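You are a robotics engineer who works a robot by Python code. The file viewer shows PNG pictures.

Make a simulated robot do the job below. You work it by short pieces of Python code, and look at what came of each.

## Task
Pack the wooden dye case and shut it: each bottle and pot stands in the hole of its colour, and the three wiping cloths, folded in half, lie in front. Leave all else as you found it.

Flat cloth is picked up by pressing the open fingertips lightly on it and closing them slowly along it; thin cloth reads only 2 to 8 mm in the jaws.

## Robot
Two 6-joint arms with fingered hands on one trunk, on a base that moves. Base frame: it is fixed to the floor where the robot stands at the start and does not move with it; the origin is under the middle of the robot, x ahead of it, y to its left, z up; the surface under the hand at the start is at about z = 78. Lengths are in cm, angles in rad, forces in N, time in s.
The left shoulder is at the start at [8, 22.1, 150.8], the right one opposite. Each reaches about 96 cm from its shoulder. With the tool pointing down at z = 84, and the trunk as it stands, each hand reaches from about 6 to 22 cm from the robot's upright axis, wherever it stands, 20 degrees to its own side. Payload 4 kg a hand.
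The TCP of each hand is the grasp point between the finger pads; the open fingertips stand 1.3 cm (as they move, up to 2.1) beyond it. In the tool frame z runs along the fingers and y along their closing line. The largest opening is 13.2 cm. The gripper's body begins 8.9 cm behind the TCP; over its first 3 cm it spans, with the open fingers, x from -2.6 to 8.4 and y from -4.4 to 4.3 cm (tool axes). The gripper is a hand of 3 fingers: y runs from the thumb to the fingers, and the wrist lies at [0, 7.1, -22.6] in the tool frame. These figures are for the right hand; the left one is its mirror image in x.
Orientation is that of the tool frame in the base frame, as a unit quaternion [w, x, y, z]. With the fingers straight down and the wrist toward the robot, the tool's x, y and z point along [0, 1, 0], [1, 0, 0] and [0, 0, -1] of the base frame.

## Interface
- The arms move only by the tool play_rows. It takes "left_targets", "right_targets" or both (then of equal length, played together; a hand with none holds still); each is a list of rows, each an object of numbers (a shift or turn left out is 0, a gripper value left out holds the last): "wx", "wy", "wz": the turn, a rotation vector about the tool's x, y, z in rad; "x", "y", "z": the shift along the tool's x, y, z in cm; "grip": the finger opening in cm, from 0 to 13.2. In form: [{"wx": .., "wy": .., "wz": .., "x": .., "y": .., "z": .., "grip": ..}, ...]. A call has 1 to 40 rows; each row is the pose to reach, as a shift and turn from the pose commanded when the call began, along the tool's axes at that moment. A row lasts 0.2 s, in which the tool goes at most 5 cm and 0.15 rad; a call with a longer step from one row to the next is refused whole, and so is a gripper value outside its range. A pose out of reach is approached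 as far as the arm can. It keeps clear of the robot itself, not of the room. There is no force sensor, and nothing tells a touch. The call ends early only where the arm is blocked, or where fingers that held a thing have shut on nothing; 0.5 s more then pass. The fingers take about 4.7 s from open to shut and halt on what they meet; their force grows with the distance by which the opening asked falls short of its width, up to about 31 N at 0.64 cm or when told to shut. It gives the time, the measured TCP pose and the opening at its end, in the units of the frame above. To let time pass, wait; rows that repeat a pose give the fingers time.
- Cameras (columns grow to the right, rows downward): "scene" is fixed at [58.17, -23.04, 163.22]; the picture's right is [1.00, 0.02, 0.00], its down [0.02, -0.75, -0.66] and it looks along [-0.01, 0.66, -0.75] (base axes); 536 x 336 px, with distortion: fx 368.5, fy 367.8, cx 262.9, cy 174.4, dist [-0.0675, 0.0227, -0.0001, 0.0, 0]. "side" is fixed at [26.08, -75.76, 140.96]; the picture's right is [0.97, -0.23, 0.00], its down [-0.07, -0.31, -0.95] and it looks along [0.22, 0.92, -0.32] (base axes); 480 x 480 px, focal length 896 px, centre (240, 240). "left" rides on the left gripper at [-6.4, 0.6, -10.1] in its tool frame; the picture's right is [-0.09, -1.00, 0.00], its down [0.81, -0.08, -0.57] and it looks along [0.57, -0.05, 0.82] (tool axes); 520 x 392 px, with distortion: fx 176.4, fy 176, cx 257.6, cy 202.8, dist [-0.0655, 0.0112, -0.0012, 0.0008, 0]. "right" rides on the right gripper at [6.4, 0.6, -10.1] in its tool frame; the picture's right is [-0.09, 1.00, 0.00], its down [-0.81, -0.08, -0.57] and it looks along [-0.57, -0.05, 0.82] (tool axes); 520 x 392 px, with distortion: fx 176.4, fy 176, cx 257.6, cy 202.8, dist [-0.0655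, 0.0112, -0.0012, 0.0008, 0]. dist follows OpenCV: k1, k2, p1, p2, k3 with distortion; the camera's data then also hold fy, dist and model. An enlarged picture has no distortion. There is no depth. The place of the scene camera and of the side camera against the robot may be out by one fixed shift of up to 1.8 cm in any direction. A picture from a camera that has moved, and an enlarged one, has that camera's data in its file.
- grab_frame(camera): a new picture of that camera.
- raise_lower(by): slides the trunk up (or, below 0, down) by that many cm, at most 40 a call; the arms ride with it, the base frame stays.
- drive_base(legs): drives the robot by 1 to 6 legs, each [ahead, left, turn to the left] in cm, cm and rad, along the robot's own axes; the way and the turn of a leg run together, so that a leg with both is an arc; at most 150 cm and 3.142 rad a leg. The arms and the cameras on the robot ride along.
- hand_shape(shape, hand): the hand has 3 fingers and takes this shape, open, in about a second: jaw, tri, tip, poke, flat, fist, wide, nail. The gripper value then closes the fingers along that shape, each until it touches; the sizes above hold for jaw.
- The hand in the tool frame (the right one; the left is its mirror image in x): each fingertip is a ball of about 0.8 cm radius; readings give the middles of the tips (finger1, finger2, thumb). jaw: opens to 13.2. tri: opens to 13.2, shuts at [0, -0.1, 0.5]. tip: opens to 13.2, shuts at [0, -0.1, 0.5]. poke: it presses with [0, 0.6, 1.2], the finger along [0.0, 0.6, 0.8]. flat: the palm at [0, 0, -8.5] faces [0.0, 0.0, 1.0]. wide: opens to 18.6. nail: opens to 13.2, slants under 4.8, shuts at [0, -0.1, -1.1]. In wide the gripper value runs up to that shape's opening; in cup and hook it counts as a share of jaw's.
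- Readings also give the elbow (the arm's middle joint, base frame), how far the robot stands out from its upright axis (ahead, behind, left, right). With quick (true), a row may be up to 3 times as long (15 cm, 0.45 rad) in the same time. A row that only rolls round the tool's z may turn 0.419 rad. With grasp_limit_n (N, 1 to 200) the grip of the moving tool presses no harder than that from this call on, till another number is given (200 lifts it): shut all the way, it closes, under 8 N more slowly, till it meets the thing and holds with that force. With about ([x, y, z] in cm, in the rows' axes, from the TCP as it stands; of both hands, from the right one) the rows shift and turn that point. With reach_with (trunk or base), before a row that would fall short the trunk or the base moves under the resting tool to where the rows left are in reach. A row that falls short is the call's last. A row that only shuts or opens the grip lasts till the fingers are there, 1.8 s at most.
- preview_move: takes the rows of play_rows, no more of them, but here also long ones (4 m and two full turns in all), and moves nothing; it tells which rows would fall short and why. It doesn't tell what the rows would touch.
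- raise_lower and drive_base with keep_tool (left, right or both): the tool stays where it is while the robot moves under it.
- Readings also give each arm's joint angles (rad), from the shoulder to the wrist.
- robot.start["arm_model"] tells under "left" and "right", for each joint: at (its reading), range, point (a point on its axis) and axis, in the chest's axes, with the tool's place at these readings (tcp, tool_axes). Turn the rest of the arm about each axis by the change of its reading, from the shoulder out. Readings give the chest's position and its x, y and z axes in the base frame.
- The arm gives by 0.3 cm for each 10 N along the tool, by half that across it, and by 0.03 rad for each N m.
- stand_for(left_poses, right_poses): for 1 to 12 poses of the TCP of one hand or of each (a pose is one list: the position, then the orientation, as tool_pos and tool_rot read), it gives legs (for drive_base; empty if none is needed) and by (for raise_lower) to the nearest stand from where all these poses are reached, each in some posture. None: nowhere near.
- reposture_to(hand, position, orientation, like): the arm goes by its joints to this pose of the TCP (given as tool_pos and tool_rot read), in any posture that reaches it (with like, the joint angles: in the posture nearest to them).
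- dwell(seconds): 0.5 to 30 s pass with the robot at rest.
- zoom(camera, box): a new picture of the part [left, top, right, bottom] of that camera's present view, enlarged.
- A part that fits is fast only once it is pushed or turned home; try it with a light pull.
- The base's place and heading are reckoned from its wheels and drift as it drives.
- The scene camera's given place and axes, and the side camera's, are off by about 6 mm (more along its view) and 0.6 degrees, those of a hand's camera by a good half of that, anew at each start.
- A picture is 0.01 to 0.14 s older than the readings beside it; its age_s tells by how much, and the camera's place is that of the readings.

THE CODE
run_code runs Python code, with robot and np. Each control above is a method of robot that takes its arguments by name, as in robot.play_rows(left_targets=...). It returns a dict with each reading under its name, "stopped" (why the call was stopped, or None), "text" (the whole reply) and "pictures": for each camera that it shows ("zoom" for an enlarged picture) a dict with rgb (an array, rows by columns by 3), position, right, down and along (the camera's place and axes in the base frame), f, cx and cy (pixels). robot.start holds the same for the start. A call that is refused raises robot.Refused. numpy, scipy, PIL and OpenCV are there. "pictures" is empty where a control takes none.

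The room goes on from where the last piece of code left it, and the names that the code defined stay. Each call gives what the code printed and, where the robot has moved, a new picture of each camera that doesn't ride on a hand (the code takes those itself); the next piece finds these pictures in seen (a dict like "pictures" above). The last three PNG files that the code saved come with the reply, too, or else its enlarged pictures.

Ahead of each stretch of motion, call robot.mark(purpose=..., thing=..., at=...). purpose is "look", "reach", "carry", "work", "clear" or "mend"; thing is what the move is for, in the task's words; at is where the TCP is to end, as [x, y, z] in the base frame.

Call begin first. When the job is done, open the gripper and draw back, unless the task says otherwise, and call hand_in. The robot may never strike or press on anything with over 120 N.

Request:
begin()

```text
The code runs in /workdir/runs/start0.
time_s: 0.0
left_tool_pos: [53.29, 68.71, 111.12]
left_tool_rot: [-0.004, 0.685, 0.685, 0.248]
left_grip_width: 13.2
left_shape: jaw
left_fingertips: [[-1.13, 7.34, 0.45], [1.19, 7.38, 0.55], [-0.02, -7.52, 0.41]]
left_joint angles: [0.716, 0.641, 0.0, 1.353, -0.527, -2.002, -0.813]
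left_elbow: [27.2, 38.8, 123.0]
right_tool_pos: [62.27, 2.62, 98.51]
right_tool_rot: [-0.001, 0.706, 0.708, -0.002]
right_grip_width: 13.2
right_shape: jaw
right_fingertips: [[1.19, 7.41, 0.51], [-1.23, 7.41, 0.44], [0.01, -7.52, 0.45]]
right_joint angles: [-0.382, 1.011, 0.0, 0.29, 0.26, -1.95, 0.396]
right_elbow: [39.4, -9.5, 134.1]
trunk travel left (down, up): [-76.0, 8.0]
robot x, y, heading: [-0.17, -0.04, 0.001]
stands out: [76.0, 29.0, 71.0, 31.0]
chest position: [0.51, 0.27, 150.77]
chest axes: [[1.0, 0.0, -0.0034], [0.0, 1.0, -0.0018], [0.0034, 0.0018, 1.0]]
at 0 s; pictures: scene, side
```

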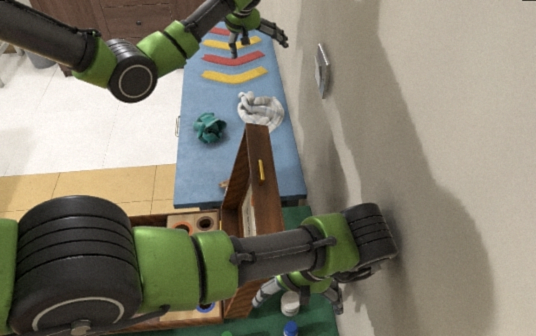

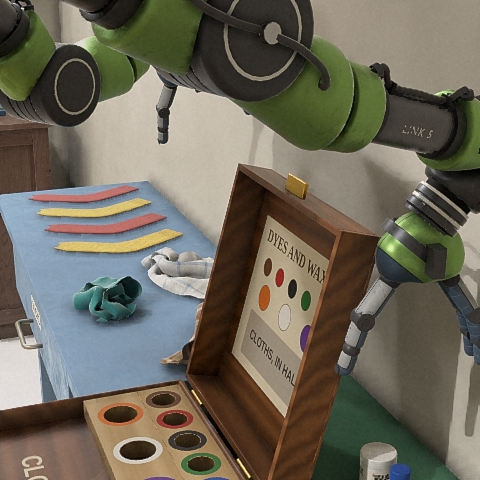

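```python
from PIL import Image
import json
print({k:(v if k not in('pictures','arm_model','text') else None) for k,v in robot.start.items()})
print(robot.start['arm_model'])
def save(p,name,scale=1):
    im=Image.fromarray(np.asarray(p['rgb']).astype('uint8'))
    if scale!=1: im=im.resize((int(im.width*scale),int(im.height*scale)),Image.LANCZOS)
    im.save(name)
P={}
for c in ['left','right','scene']:
    r=robot.grab_frame(camera=c)
    p=r['pictures'][c]; P[c]=p
    print(c,{k:v for k,v in p.items() if k!='rgb'})
    save(p,c+'.png',2)
```

```text
{'stopped': None, 'text': None, 'time_s': 0.0, 'left_tool_pos': [53.29, 68.71, 111.12], 'left_tool_rot': [-0.004, 0.685, 0.685, 0.248], 'left_grip_width': 13.2, 'left_shape': 'jaw', 'left_fingertips': [[-1.13, 7.34, 0.45], [1.19, 7.38, 0.55], [-0.02, -7.52, 0.41]], 'left_joint angles': [0.716, 0.641, 0.0, 1.353, -0.527, -2.002, -0.813], 'left_elbow': [27.2, 38.8, 123.0], 'right_tool_pos': [62.27, 2.62, 98.51], 'right_tool_rot': [-0.001, 0.706, 0.708, -0.002], 'right_grip_width': 13.2, 'right_shape': 'jaw', 'right_fingertips': [[1.19, 7.41, 0.51], [-1.23, 7.41, 0.44], [0.01, -7.52, 0.45]], 'right_joint angles': [-0.382, 1.011, 0.0, 0.29, 0.26, -1.95, 0.396], 'right_elbow': [39.4, -9.5, 134.1], 'trunk travel left (down, up)': [-76.0, 8.0], 'robot x, y, heading': [-0.17, -0.04, 0.001], 'stands out': [76.0, 29.0, 71.0, 31.0], 'chest position': [0.51, 0.27, 150.77], 'chest axes': [[1.0, 0.0, -0.0034], [0.0, 1.0, -0.0018], [0.0034, 0.0018, 1.0]], 'pictures': None, 'arm_model': None}
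{'left': {'at': [0.71524, 0.64054, 0.0, 1.35315, -0.52744, -2.00259, -0.81332], 'range': [[-1.8675, 1.8675], [-1.15192, 2.16421], [0.0, 0.0], [0.03491, 2.56563], [-2.86234, 2.86234], [-2.00713, 2.00713], [-3.00197, 3.00197]], 'point': [[7.46, 21.79, 10.44], [7.49, 21.81, 0.08], [12.6, 26.23, -8.92], [26.8, 38.55, -27.63], [35.51, 46.12, -26.55], [51.48, 60.01, -16.93], [49.09, 62.16, -23.14]], 'axis': [[-0.0034, -0.0018, 1.0], [0.6559, -0.7549, 0.0008], [0.0, 0.0, 0.0], [0.6559, -0.7549, 0.0008], [-0.687, -0.5973, -0.4138], [0.7242, -0.516, -0.4574], [0.3417, -0.3076, 0.888]], 'slides': [False, False, False, False, False, False, False], 'tcp': [52.54, 68.31, -39.04], 'tool_axes': [[-0.0624, 0.9354, 0.348], [0.938, -0.0642, 0.3406], [0.341, 0.3477, -0.8734]]}, 'right': {'at': [-0.3824, 1.01124, 0.0, 0.28885, 0.26023, -1.94918, 0.39602], 'range': [[-1.8675, 1.8675], [-1.15192, 2.16421], [0.0, 0.0], [0.03491, 2.56563], [-2.86234, 2.86234], [-2.00713, 2.00713], [-3.00197, 3.00197]], 'point': [[7.46, -22.38, 10.36], [7.49, -22.36, 0.0], [16.36, -18.79, -5.94], [38.9, -9.72, -16.56], [47.77, -6.15, -23.11], [68.58, 2.22, -29.24], [64.1, 2.23, -34.62]], 'axis': [[0.0034, 0.0018, -1.0], [0.3731, -0.9278, -0.0004], [0.0, 0.0, 0.0], [0.3731, -0.9278, -0.0004], [0.8949, 0.36, -0.2637], [0.2976, -0.9218, -0.2486], [-0.6397, 0.0008, -0.7687]], 'slides': [False, False, False, False, False, False, False], 'tcp': [61.6, 2.26, -51.83], 'tool_axes': [[-0.0011, 1.0, 0.002], [1.0, 0.0011, 0.0041], [0.0041, 0.002, -1.0]]}}
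left {'position': array([ 50.87,  59.18, 117.96]), 'right': array([-0.9307, -0.0239, -0.3652]), 'down': array([-0.3129,  0.5695,  0.76  ]), 'along': array([ 0.1898,  0.8216, -0.5375]), 'f': 176.4, 'cx': 257.6, 'cy': 202.8, 'fy': 176.0, 'dist': array([-0.0655,  0.0112, -0.0012,  0.0008,  0.    ]), 'model': 'radial', 'age_s': 0.05}
right {'position': array([ 62.87,   9.16, 108.51]), 'right': array([ 0.9958, -0.0915, -0.0024]), 'down': array([-0.0734, -0.8137,  0.5766]), 'along': array([-0.0546, -0.574 , -0.817 ]), 'f': 176.4, 'cx': 257.6, 'cy': 202.8, 'fy': 176.0, 'dist': array([-0.0655,  0.0112, -0.0012,  0.0008,  0.    ]), 'model': 'radial', 'age_s': 0.027}
scene {'position': array([ 58.17, -23.04, 163.22]), 'right': array([0.9997, 0.0226, 0.    ]), 'down': array([ 0.0169, -0.749 , -0.6623]), 'along': array([-0.015 ,  0.6622, -0.7492]), 'f': 368.5, 'cx': 262.9, 'cy': 174.4, 'fy': 367.8, 'dist': array([-0.0675,  0.0227, -0.0001,  0.    ,  0.    ]), 'model': 'radial', 'age_s': 0.027}
at 0 s; pictures: left.png, right.png, scene.png
```

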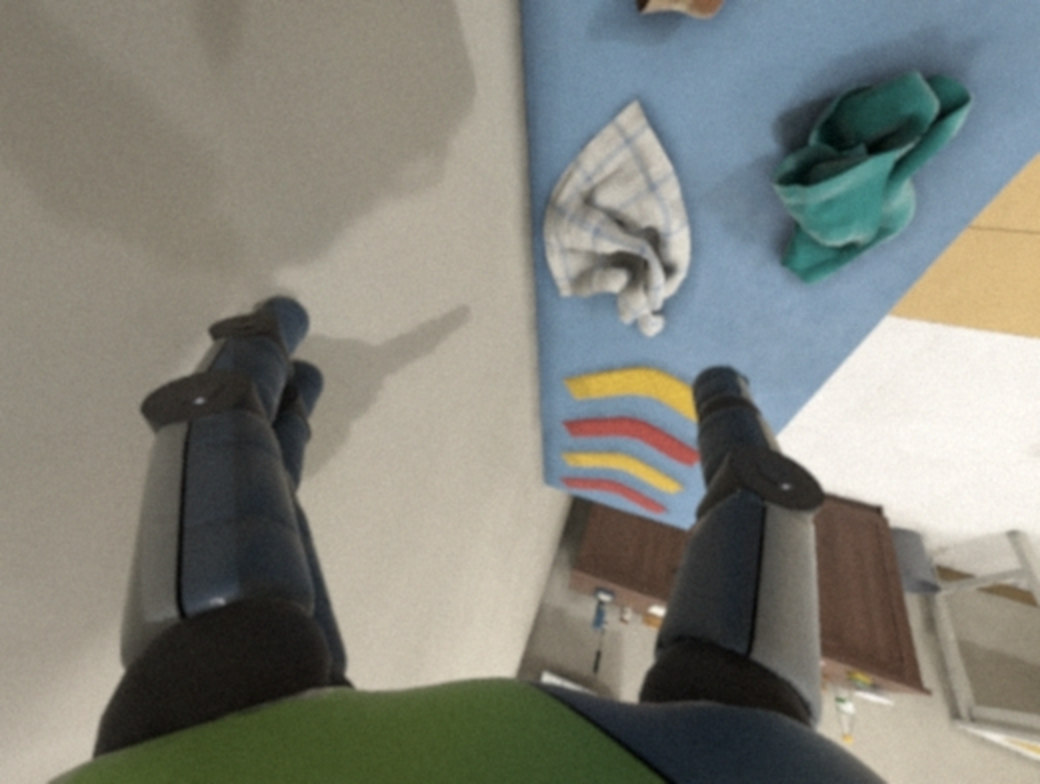

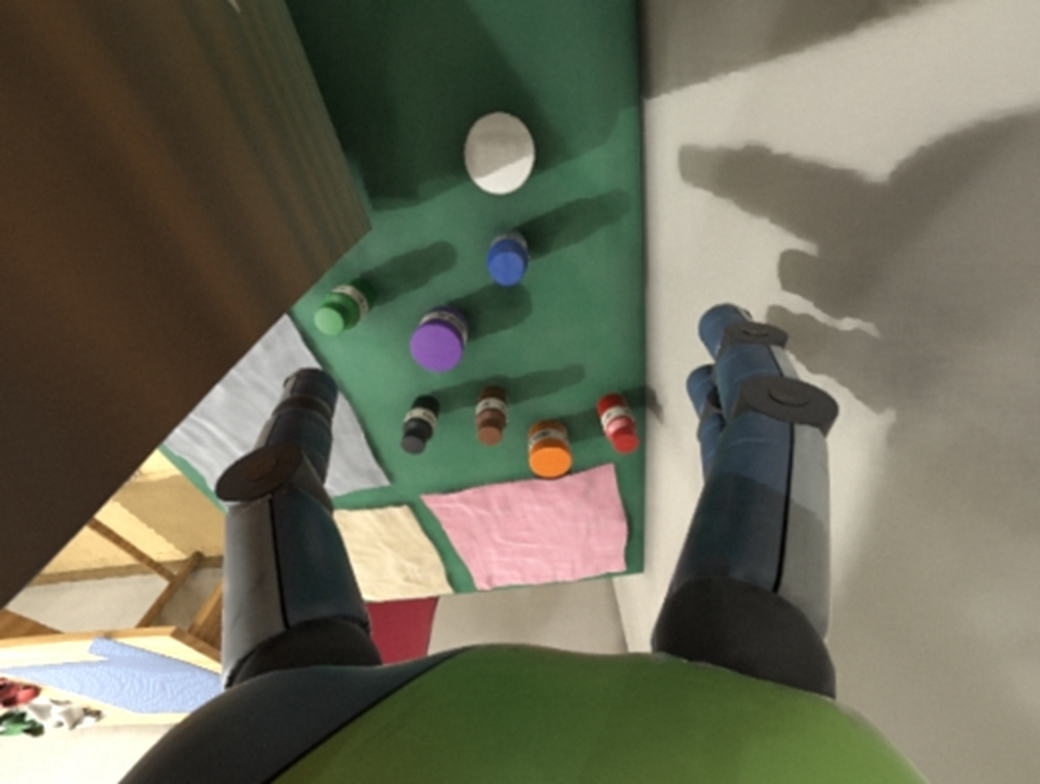

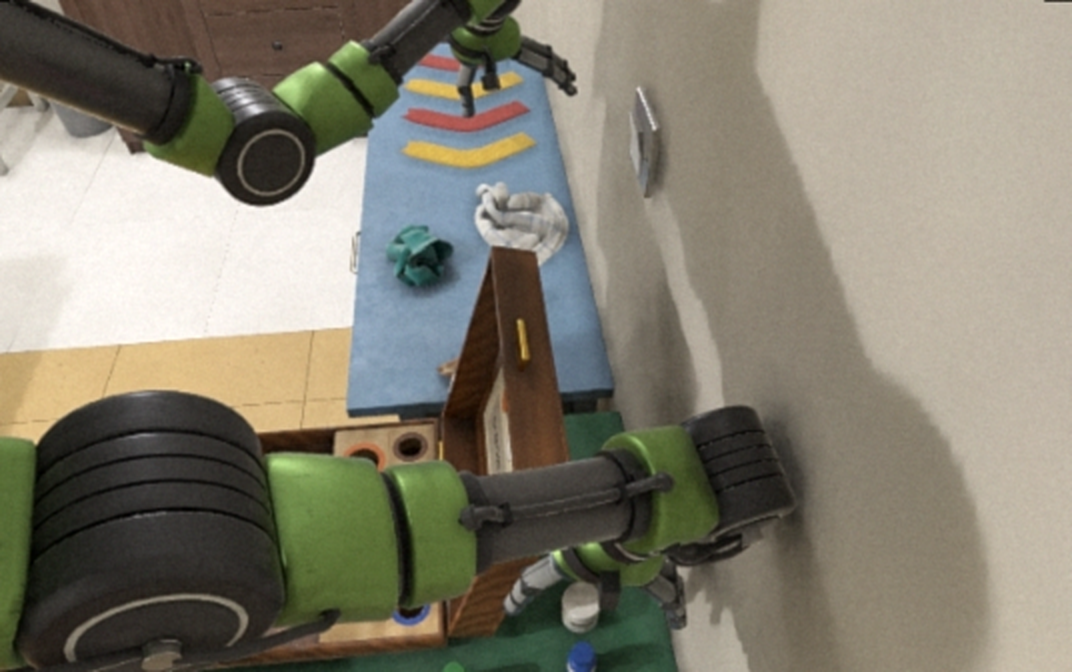

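```python
r=robot.zoom(camera='side',box=[160,150,400,480]); p=r['pictures']['zoom']; print({k:v for k,v in p.items() if k!='rgb'},p['rgb'].shape); save(p,'a.png')
r=robot.zoom(camera='side',box=[0,330,260,480]); p=r['pictures']['zoom']; print({k:v for k,v in p.items() if k!='rgb'},p['rgb'].shape); save(p,'b.png')
r=robot.zoom(camera='right',box=[60,30,340,310]); p=r['pictures']['zoom']; print({k:v for k,v in p.items() if k!='rgb'},p['rgb'].shape); save(p,'c.png'); Z0=p
```

```text
{'position': array([ 26.08, -75.76, 140.96]), 'right': array([ 0.9734, -0.229 ,  0.    ]), 'down': array([-0.0726, -0.3087, -0.9484]), 'along': array([ 0.2172,  0.9232, -0.3172]), 'f': 1302.8, 'cx': 181.8, 'cy': 130.9, 'age_s': 0.039} (480, 480, 3)
{'position': array([ 26.08, -75.76, 140.96]), 'right': array([ 0.9734, -0.229 ,  0.    ]), 'down': array([-0.0726, -0.3087, -0.9484]), 'along': array([ 0.2172,  0.9232, -0.3172]), 'f': 1653.6, 'cx': 443.1, 'cy': 36.9, 'age_s': 0.039} (480, 480, 3)
{'position': array([ 62.87,   9.16, 108.51]), 'right': array([ 0.9958, -0.0915, -0.0024]), 'down': array([-0.0734, -0.8137,  0.5766]), 'along': array([-0.0546, -0.574 , -0.817 ]), 'f': 223.6, 'cx': 342.7, 'cy': 241.5, 'age_s': 0.027} (392, 520, 3)
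at 0 s; pictures: a.png, b.png, c.png
```

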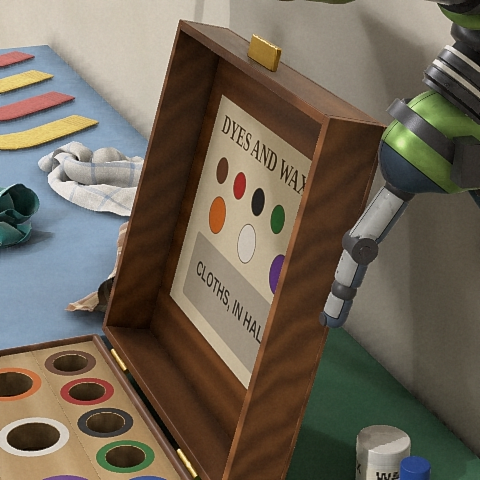

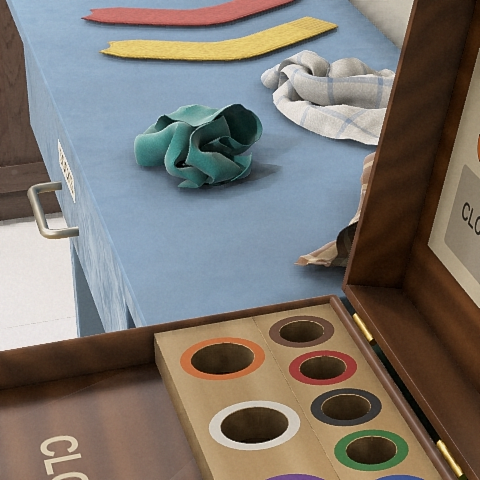

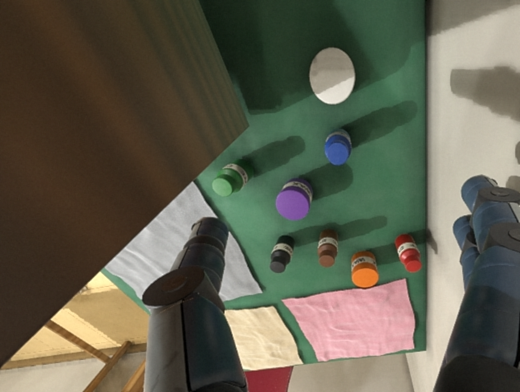

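```python
import cv2
from scipy.spatial.transform import Rotation as Rot
def proj(p,X):
    X=np.asarray(X,float); d=X-np.asarray(p['position'])
    x=d@np.asarray(p['right']); y=d@np.asarray(p['down']); z=d@np.asarray(p['along'])
    x=x/z; y=y/z
    if 'dist' in p and p['dist'] is not None:
        k1,k2,p1,p2,k3=p['dist']; r2=x*x+y*y; f=1+k1*r2+k2*r2*r2+k3*r2**3
        x,y=x*f+2*p1*x*y+p2*(r2+2*x*x), y*f+p1*(r2+2*y*y)+2*p2*x*y
    u=p['f']*x+p['cx']; v=p.get('fy',p['f'])*y+p['cy']
    return np.stack([u,v],-1),z
def ray(p,uv):
    x=(uv[0]-p['cx'])/p['f']; y=(uv[1]-p['cy'])/p.get('fy',p['f'])
    if 'dist' in p and p['dist'] is not None:
        k1,k2,p1,p2,k3=p['dist']; x0,y0=x,y
        for i in range(30):
            r2=x*x+y*y; f=1+k1*r2+k2*r2*r2+k3*r2**3
            x=(x0-(2*p1*x*y+p2*(r2+2*x*x)))/f; y=(y0-(p1*(r2+2*y*y)+2*p2*x*y))/f
    d=x*np.asarray(p['right'])+y*np.asarray(p['down'])+np.asarray(p['along'])
    return np.asarray(p['position'],float),d/np.linalg.norm(d)
def onz(p,uv,z):
    o,d=ray(p,uv); return o+d*(z-o[2])/d[2]
def tri(obs):
    A=np.zeros((3,3)); b=np.zeros(3)
    for p,uv in obs:
        o,d=ray(p,uv); M=np.eye(3)-np.outer(d,d); A+=M; b+=M@o
    X=np.linalg.solve(A,b)
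    res=[np.linalg.norm(np.cross(X-ray(p,uv)[0],ray(p,uv)[1])) for p,uv in obs]
    return X,np.round(res,2)
def topdown(p,z,x0,x1,y0,y1,s=12,grid=5,name=None):
    # picture: up = +x, left = +y
    xs=np.arange(x1,x0,-1/s); ys=np.arange(y1,y0,-1/s)
    XX,YY=np.meshgrid(xs,ys,indexing='ij')
    uv,d=proj(p,np.stack([XX,YY,np.full_like(XX,z)],-1))
    uv[d<=0.1]=-1e4
    im=cv2.remap(np.asarray(p['rgb']).astype('uint8'),uv[...,0].astype('float32'),uv[...,1].astype('float32'),cv2.INTER_CUBIC)
    im=np.ascontiguousarray(im)
    if grid:
        ov=im.copy()
        for x in np.arange(np.ceil(x0/grid)*grid,x1,grid):
            r=int(round((x1-x)*s)); cv2.line(ov,(0,r),(im.shape[1],r),(255,255,0),1); 
        for y in np.arange(np.ceil(y0/grid)*grid,y1,grid):
            c=int(round((y1-y)*s)); cv2.line(ov,(c,0),(c,im.shape[0]),(255,255,0),1)
        im=cv2.addWeighted(ov,0.35,im,0.65,0)
        for x in np.arange(np.ceil(x0/grid)*grid,x1,grid):
            r=int(round((x1-x)*s)); cv2.putText(im,'%g'%x,(2,r-2),0,0.4,(255,255,0),1)
        for y in np.arange(np.ceil(y0/grid)*grid,y1,grid):
            c=int(round((y1-y)*s)); cv2.putText(im,'%g'%y,(c+2,12),0,0.4,(255,255,0),1)
    if name: Image.fromarray(im).save(name)
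    return im
P['side']=robot.grab_frame(camera='side')['pictures']['side']
P0=dict(P)
topdown(P['right'],78,15,85,-70,20,s=11,name='a.png')
topdown(P['scene'],78,15,85,-20,70,s=11,name='b.png')
topdown(P['side'],84,15,85,-20,70,s=11,name='c.png')
```

```text
at 0 s; pictures: a.png, b.png, c.png
```

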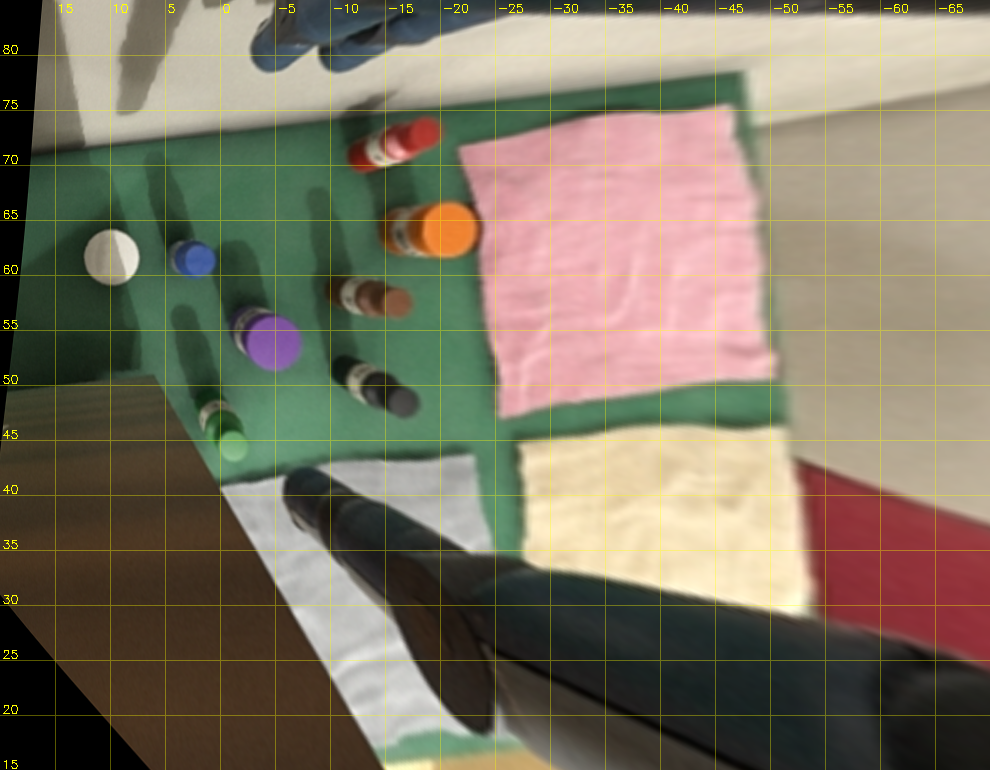

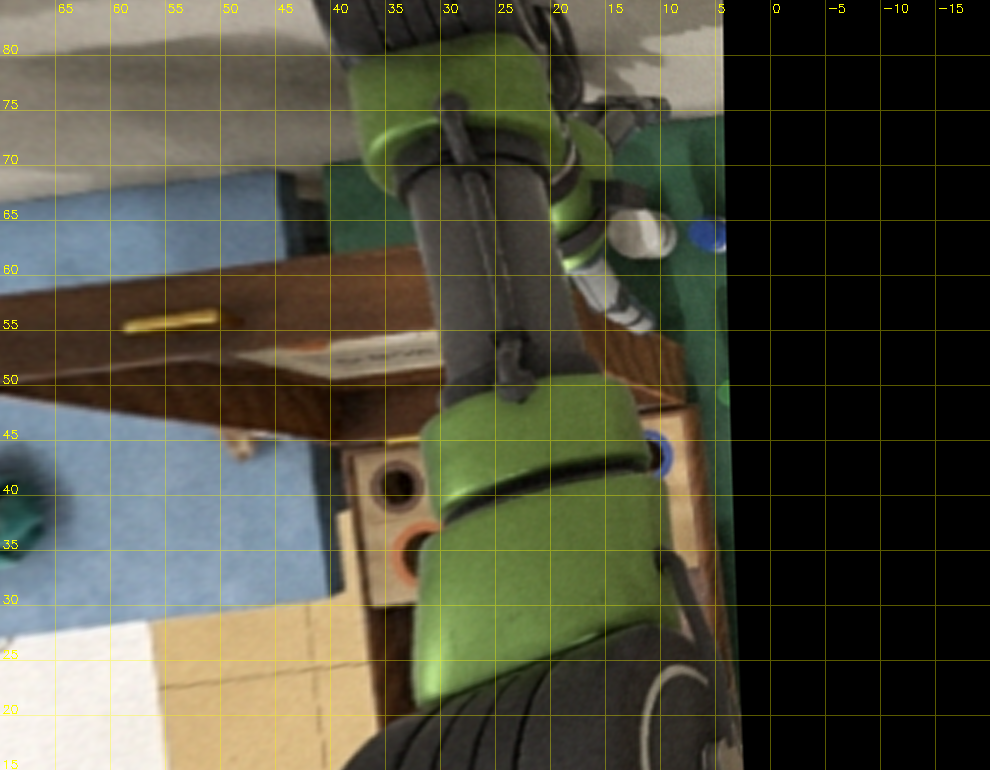

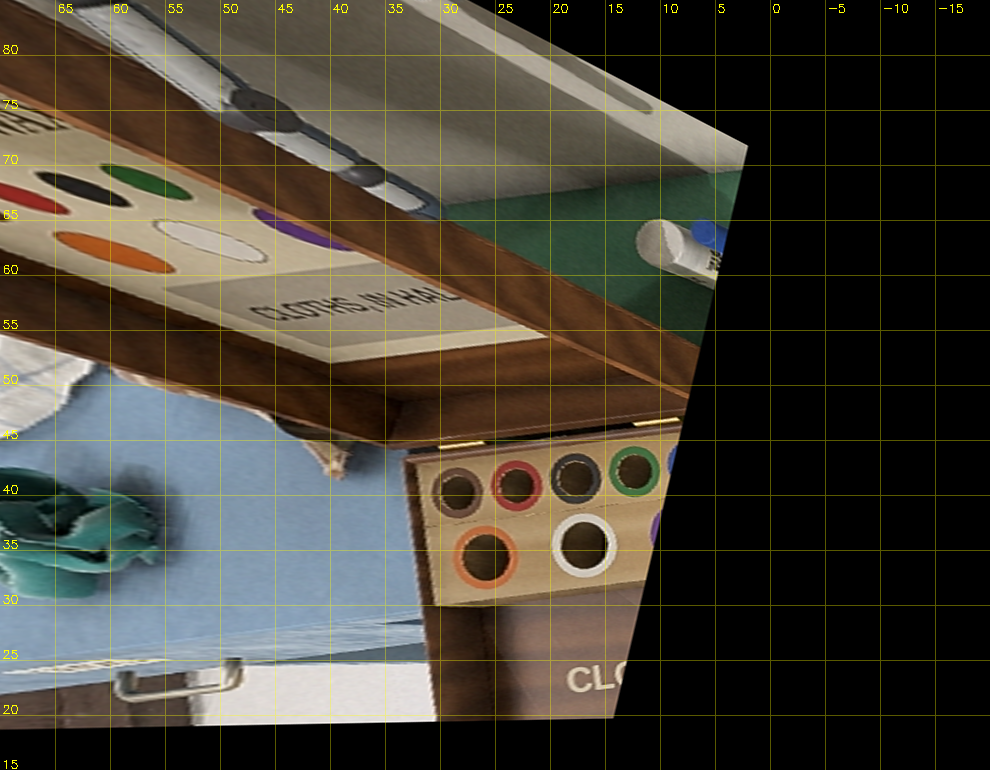

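```python
def zoom(cam,box,name=None,scale=2):
    r=robot.zoom(camera=cam,box=[int(b) for b in box]); p=r['pictures']['zoom']
    if name: save(p,name,scale)
    return p
Zs1=zoom('scene',[200,200,400,336],'a.png')
Zs2=zoom('side',[300,300,480,480],'b.png')
Zs3=zoom('right',[145,45,335,245],'c.png')
for p in (Zs1,Zs2,Zs3): print(p['f'],p['cx'],p['cy'],p['rgb'].shape)
```

```text
875.2 177.4 -61.1 (332, 536, 3)
2388.5 -160.0 -160.0 (480, 480, 3)
323.9 295.9 311.1 (392, 520, 3)
at 0 s; pictures: a.png, b.png, c.png
```

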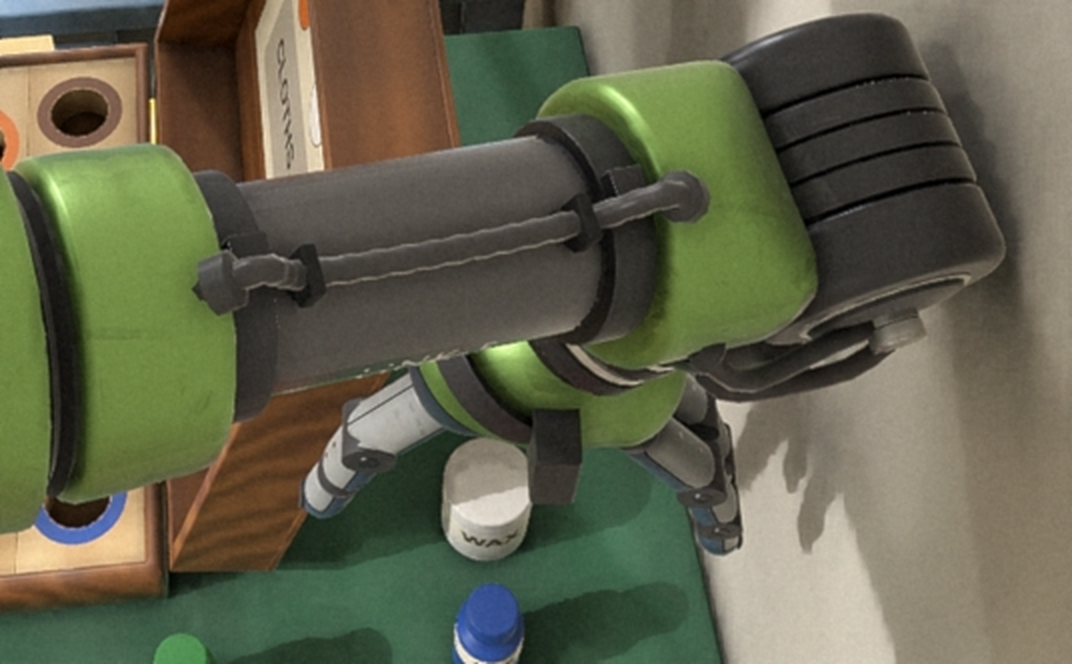

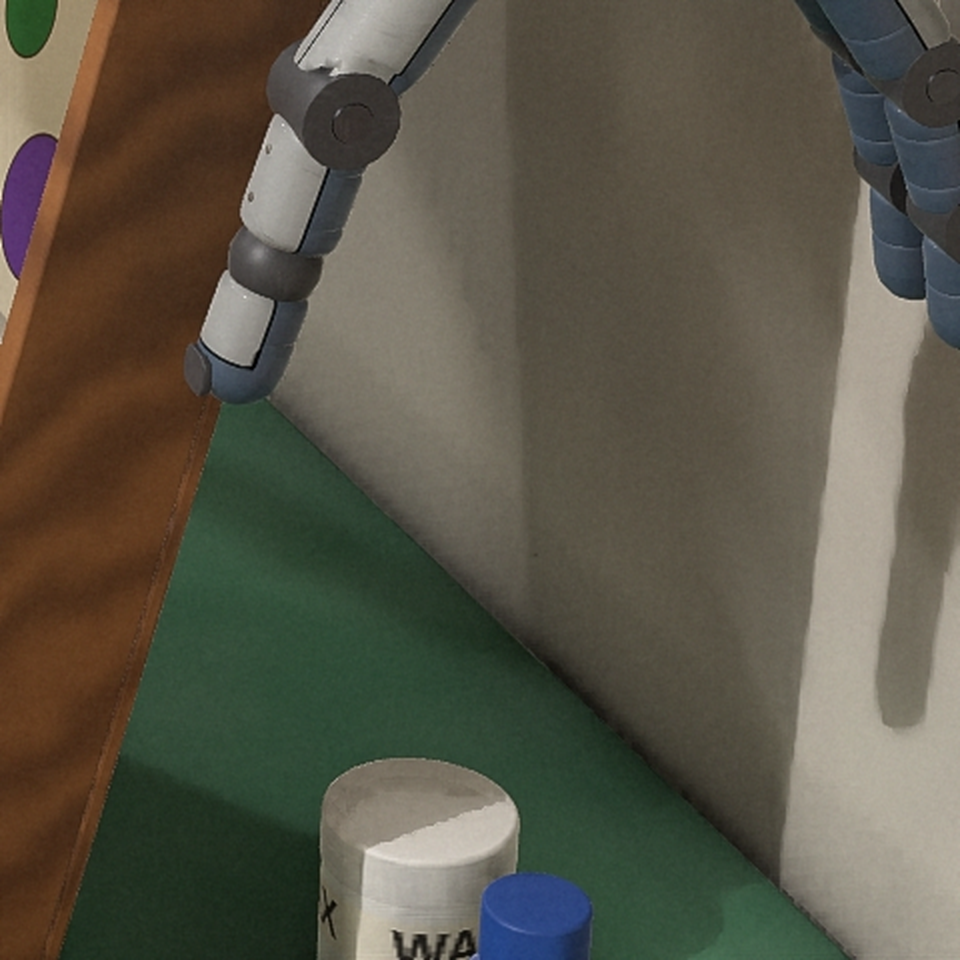

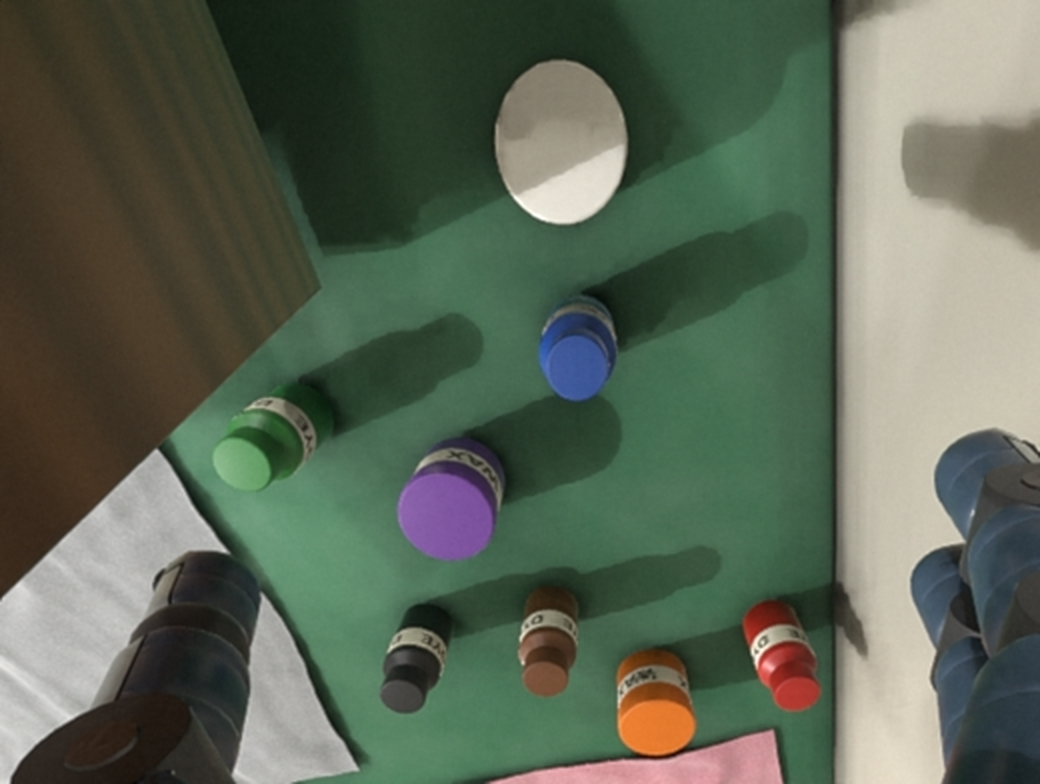

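```python
def q2R(q): return Rot.from_quat([q[1],q[2],q[3],q[0]]).as_matrix()
def R2q(R):
    q=Rot.from_matrix(R).as_quat(); return [float(q[3]),float(q[0]),float(q[1]),float(q[2])]
S=robot.start
def tips(S,h):
    return np.array(S[h+'_tool_pos'])+np.array(S[h+'_fingertips'])@q2R(S[h+'_tool_rot']).T
T=tips(S,'right'); print(T)
for n,p in (('scene',Zs1),('side',Zs2),('right',Zs3)): print(n,(proj(p,T)[0]*2).round(0))
h=lambda u,v:(u/2-0.25,v/2-0.25)
print('thumb',tri([(Zs1,h(324,497)),(Zs2,h(243,367))]))
print('white top',tri([(Zs1,h(486,473)),(Zs2,h(420,811))]), tri([(Zs3,h(561,141)),(Zs2,h(420,811))]),tri([(Zs3,h(561,141)),(Zs1,h(486,473))]))
print('blue top',tri([(Zs1,h(491,608)),(Zs2,h(537,904))]), tri([(Zs3,h(577,367)),(Zs2,h(537,904))]),tri([(Zs3,h(577,367)),(Zs1,h(491,608))]))
print('green top',tri([(Zs3,h(241,462)),(Zs1,h(182,655))]))
Zs4=zoom('side',[160,150,400,390],'a.png'); Zs5=zoom('scene',[160,100,340,230],'b.png'); Zs6=zoom('side',[70,360,250,480],'c.png')
```

```text
[[69.67437072  3.83020906 97.96687177]
 [69.68152065  1.41032059 98.04027943]
 [54.74816091  2.60811049 98.09191471]]
scene [[673. 491.]
 [680. 554.]
 [279. 512.]]
side [[877. 325.]
 [934. 375.]
 [196. 425.]]
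right [[1010.  494.]
 [ 977.  610.]
 [ 212.  618.]]
thumb (array([56.14566678,  3.109203  , 98.84467401]), array([0.3, 0.3]))
white top (array([63.38890576, 10.53261573, 83.52130479]), array([0.15, 0.15])) (array([62.35113503,  9.65544673, 84.3220106 ]), array([0.46, 0.46])) (array([62.67852714,  9.61794861, 85.97612069]), array([0.7, 0.7]))
blue top (array([63.2634723 ,  3.76435906, 85.40172447]), array([0.21, 0.21])) (array([62.3019542 ,  3.49171967, 85.80705462]), array([0.55, 0.55])) (array([62.60929702,  3.60320257, 86.00896156]), array([0.81, 0.81]))
green top (array([49.94016847,  1.44393787, 86.27621904]), array([0.47, 0.47]))
at 0 s; pictures: a.png, b.png, c.png
```

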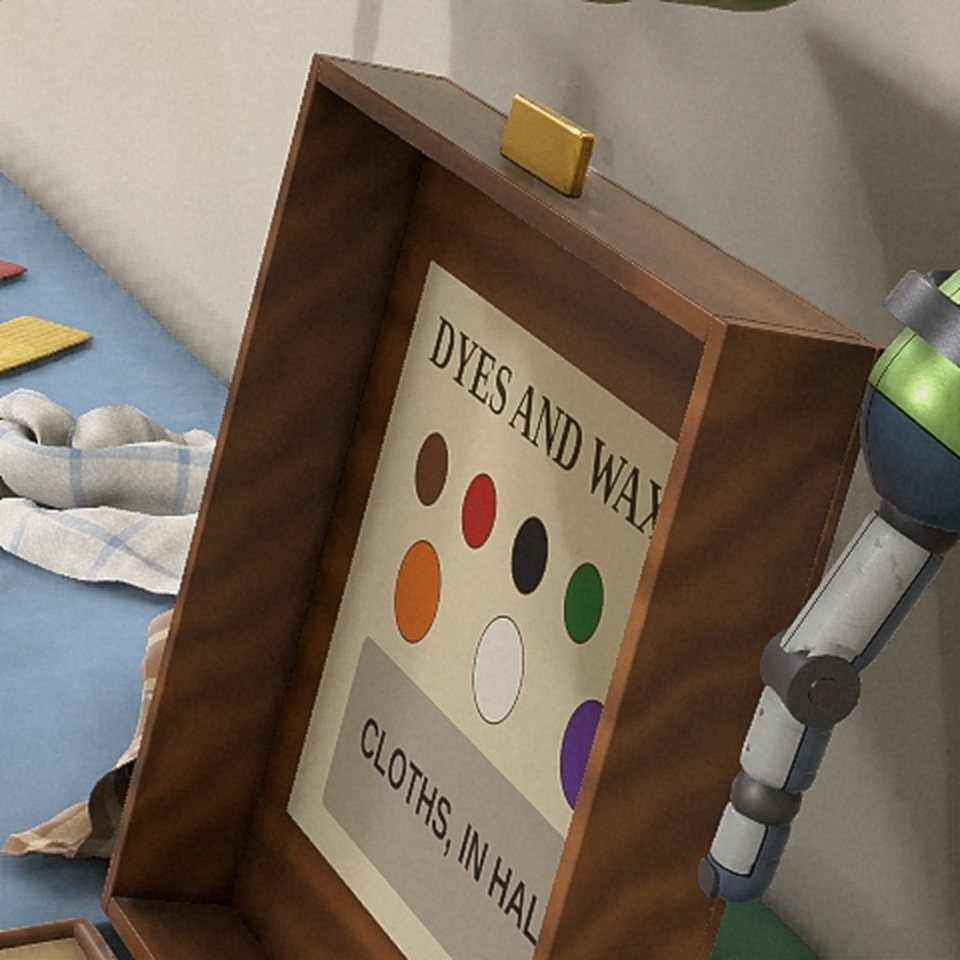

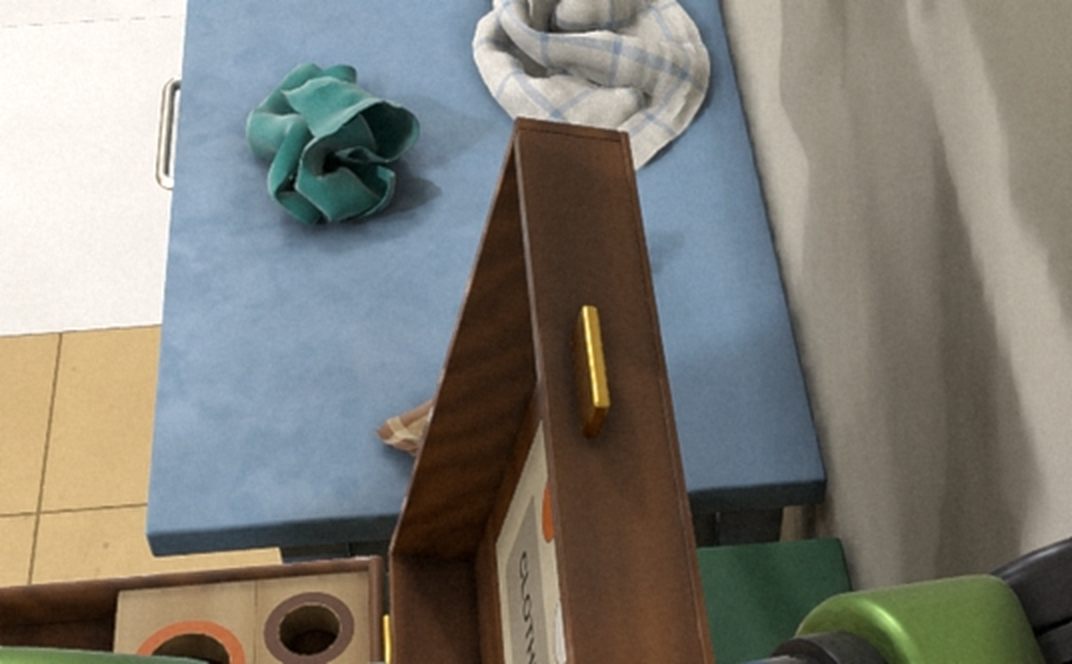

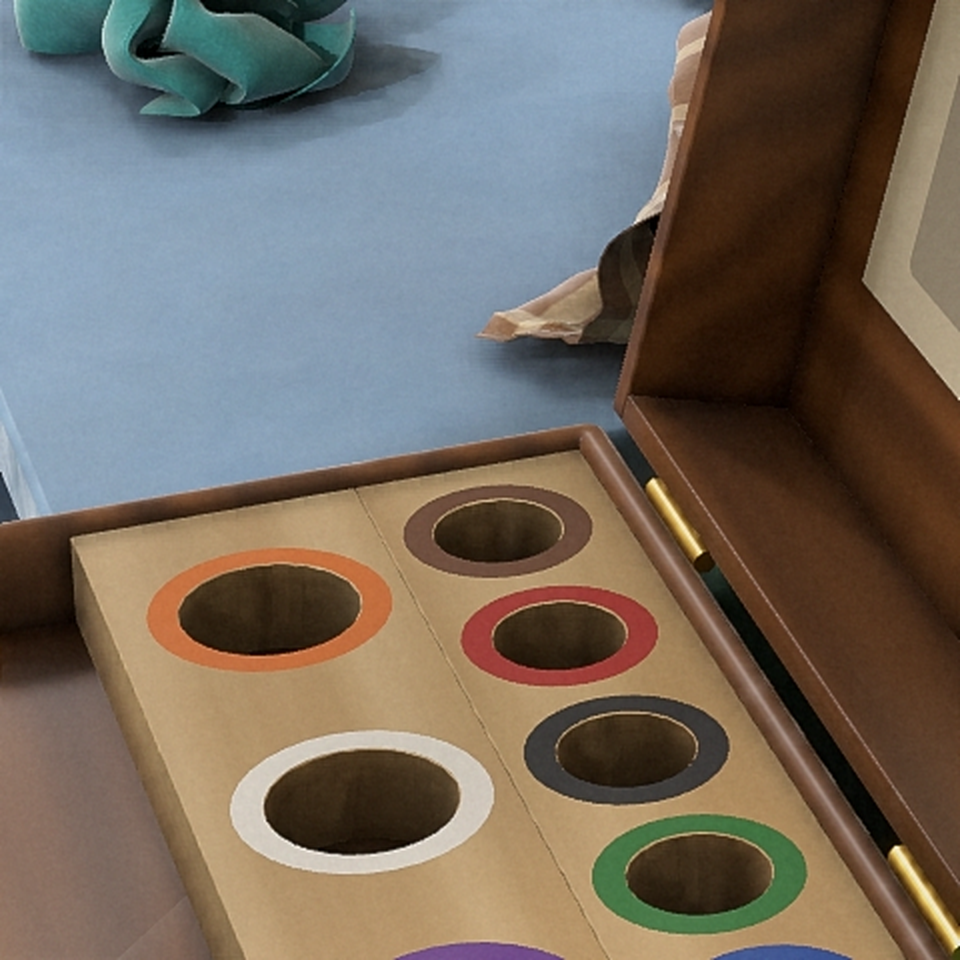

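```python
OFF=np.array([1.35,0.5,0.6])
def t2(a,b):
    X,r=tri([a,b]); return (X-OFF).round(2),r
print('lid top-left rim',t2((Zs4,h(317,54)),(Zs5,h(516,118))))
print('lid top-left back',t2((Zs4,h(446,77)),(Zs5,h(627,132))))
print('tab top far',t2((Zs4,h(520,95)),(Zs5,h(589,307))))
print('tab top near',t2((Zs4,h(589,135)),(Zs5,h(602,407))))
print('lid bottom-left rim',t2((Zs6,h(622,412)),(Zs5,h(389,556))))
print('brown hole',t2((Zs6,h(498,530)),(Zs5,h(308,628))))
print('insert corner',t2((Zs6,h(72,538)),(Zs5,h(118,591))))
for z in (81.5,82,82.5,83):
    print(z,[ (onz(Zs6,h(*uv),z+OFF[2])-OFF).round(1)[:2] for uv in [(498,530),(559,635),(627,749),(699,873),(269,609),(362,801)]])
print('lid top right rim', [(onz(Zs4,h(724,319),z+OFF[2])-OFF).round(1) for z in (109,110,111,112,113)])
print('lid top right back', [(onz(Zs4,h(881,347),z+OFF[2])-OFF).round(1) for z in (108,109,110,111,112)])
print('case near right corner', [(onz(Zs1,h(166,568),z+OFF[2])-OFF).round(1) for z in (82,83)],(onz(Zs1,h(166,597),78+OFF[2])-OFF).round(1))
print('blue hole', [(onz(Zs1,h(80,508),z+OFF[2])-OFF).round(1) for z in (82,83)])
# arm model
AM=S['arm_model']
class Arm:
    def __init__(s,hn):
        m=AM[hn]; s.idx=[0,1,3,4,5,6]
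        s.at=np.array(m['at'])[s.idx]; s.rng=np.array(m['range'])[s.idx]; s.pt=np.array(m['point'])[s.idx]
        s.ax=np.array(m['axis'])[s.idx]; s.ax/=np.linalg.norm(s.ax,axis=1)[:,None]
        s.tcp=np.array(m['tcp']); U,_,V=np.linalg.svd(np.array(m['tool_axes']).T); s.R0=U@V
    def fk(s,q):
        R=np.eye(3); t=np.zeros(3); pts=[]; axs=[]
        for i in range(6):
            pts.append(R@s.pt[i]+t); axs.append(R@s.ax[i])
            Ri=Rot.from_rotvec(s.ax[i]*(q[i]-s.at[i])).as_matrix()
            t=t+R@(s.pt[i]-Ri@s.pt[i]); R=R@Ri
        return R@s.tcp+t,R@s.R0,np.array(pts),np.array(axs)
    def ik(s,p,R,q0,it=60):
        q=np.array(q0,float)
        for k in range(it):
            pp,RR,pts,axs=s.fk(q)
            e=np.r_[p-pp,30*Rot.from_matrix(R@RR.T).as_rotvec()]
            if np.linalg.norm(e)<0.01: break
            J=np.c_[np.cross(axs,pp-pts),30*axs].T
            dq=np.linalg.solve(J.T@J+0.5*np.eye(6),J.T@e)
            n=np.abs(dq).max()
            if n>0.4: dq*=0.4/n
            q=q+dq; q[2]=max(q[2],0.03)
        return q,np.linalg.norm(e)
    def margin(s,q): return np.minimum(q-s.rng[:,0],s.rng[:,1]-q)
ARM={'left':Arm('left'),'right':Arm('right')}
for hn in ARM:
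    a=ARM[hn]; pp,RR,pts,axs=a.fk(a.at)
    print(hn,np.array(S['chest position'])+pp@np.array(S['chest axes']),S[hn+'_tool_pos'])
```

```text
lid top-left rim (array([ 51.45,  35.76, 112.24]), array([0.53, 0.53]))
lid top-left back (array([ 56.04,  36.32, 111.09]), array([0.54, 0.54]))
tab top far (array([ 54.83,  23.58, 113.71]), array([0.51, 0.51]))
tab top near (array([ 55.45,  18.75, 113.72]), array([0.46, 0.46]))
lid bottom-left rim (array([43.7 , 35.13, 82.19]), array([0.48, 0.48]))
brown hole (array([39.79, 31.01, 81.37]), array([0.5, 0.5]))
insert corner (array([29.3 , 33.28, 81.2 ]), array([0.55, 0.55]))
81.5 [array([39.4, 31.3]), array([40. , 25.8]), array([40.7, 20.2]), array([41.4, 14.7]), array([33.3, 28.6]), array([34.4, 19.4])]
82 [array([39.3, 30.4]), array([39.9, 24.9]), array([40.6, 19.4]), array([41.2, 13.9]), array([33.2, 27.7]), array([34.4, 18.6])]
82.5 [array([39.1, 29.5]), array([39.8, 24. ]), array([40.5, 18.6]), array([41.1, 13.2]), array([33.2, 26.9]), array([34.3, 17.8])]
83 [array([39. , 28.6]), array([39.6, 23.2]), array([40.3, 17.8]), array([41. , 12.4]), array([33.1, 26. ]), array([34.2, 16.9])]
lid top right rim [array([ 58.3,  16. , 109. ]), array([ 57.2,  13.1, 110. ]), array([ 56.1,  10.1, 111. ]), array([ 55.1,   7.2, 112. ]), array([ 54. ,   4.2, 113. ])]
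lid top right back [array([ 62.9,  15.4, 108. ]), array([ 61.7,  12.6, 109. ]), array([ 60.5,   9.8, 110. ]), array([ 59.3,   6.9, 111. ]), array([ 58.2,   4.1, 112. ])]
case near right corner [array([47.5,  5.6, 82. ]), array([47.6,  5.2, 83. ])] [47.2  5.6 78. ]
blue hole [array([43.3,  8.2, 82. ]), array([43.4,  7.8, 83. ])]
left [ 52.917264  68.509728 111.428406] [53.29, 68.71, 111.12]
right [61.933778  2.436706 98.726492] [62.27, 2.62, 98.51]
at 0 s; pictures: none, as the robot has not moved
```

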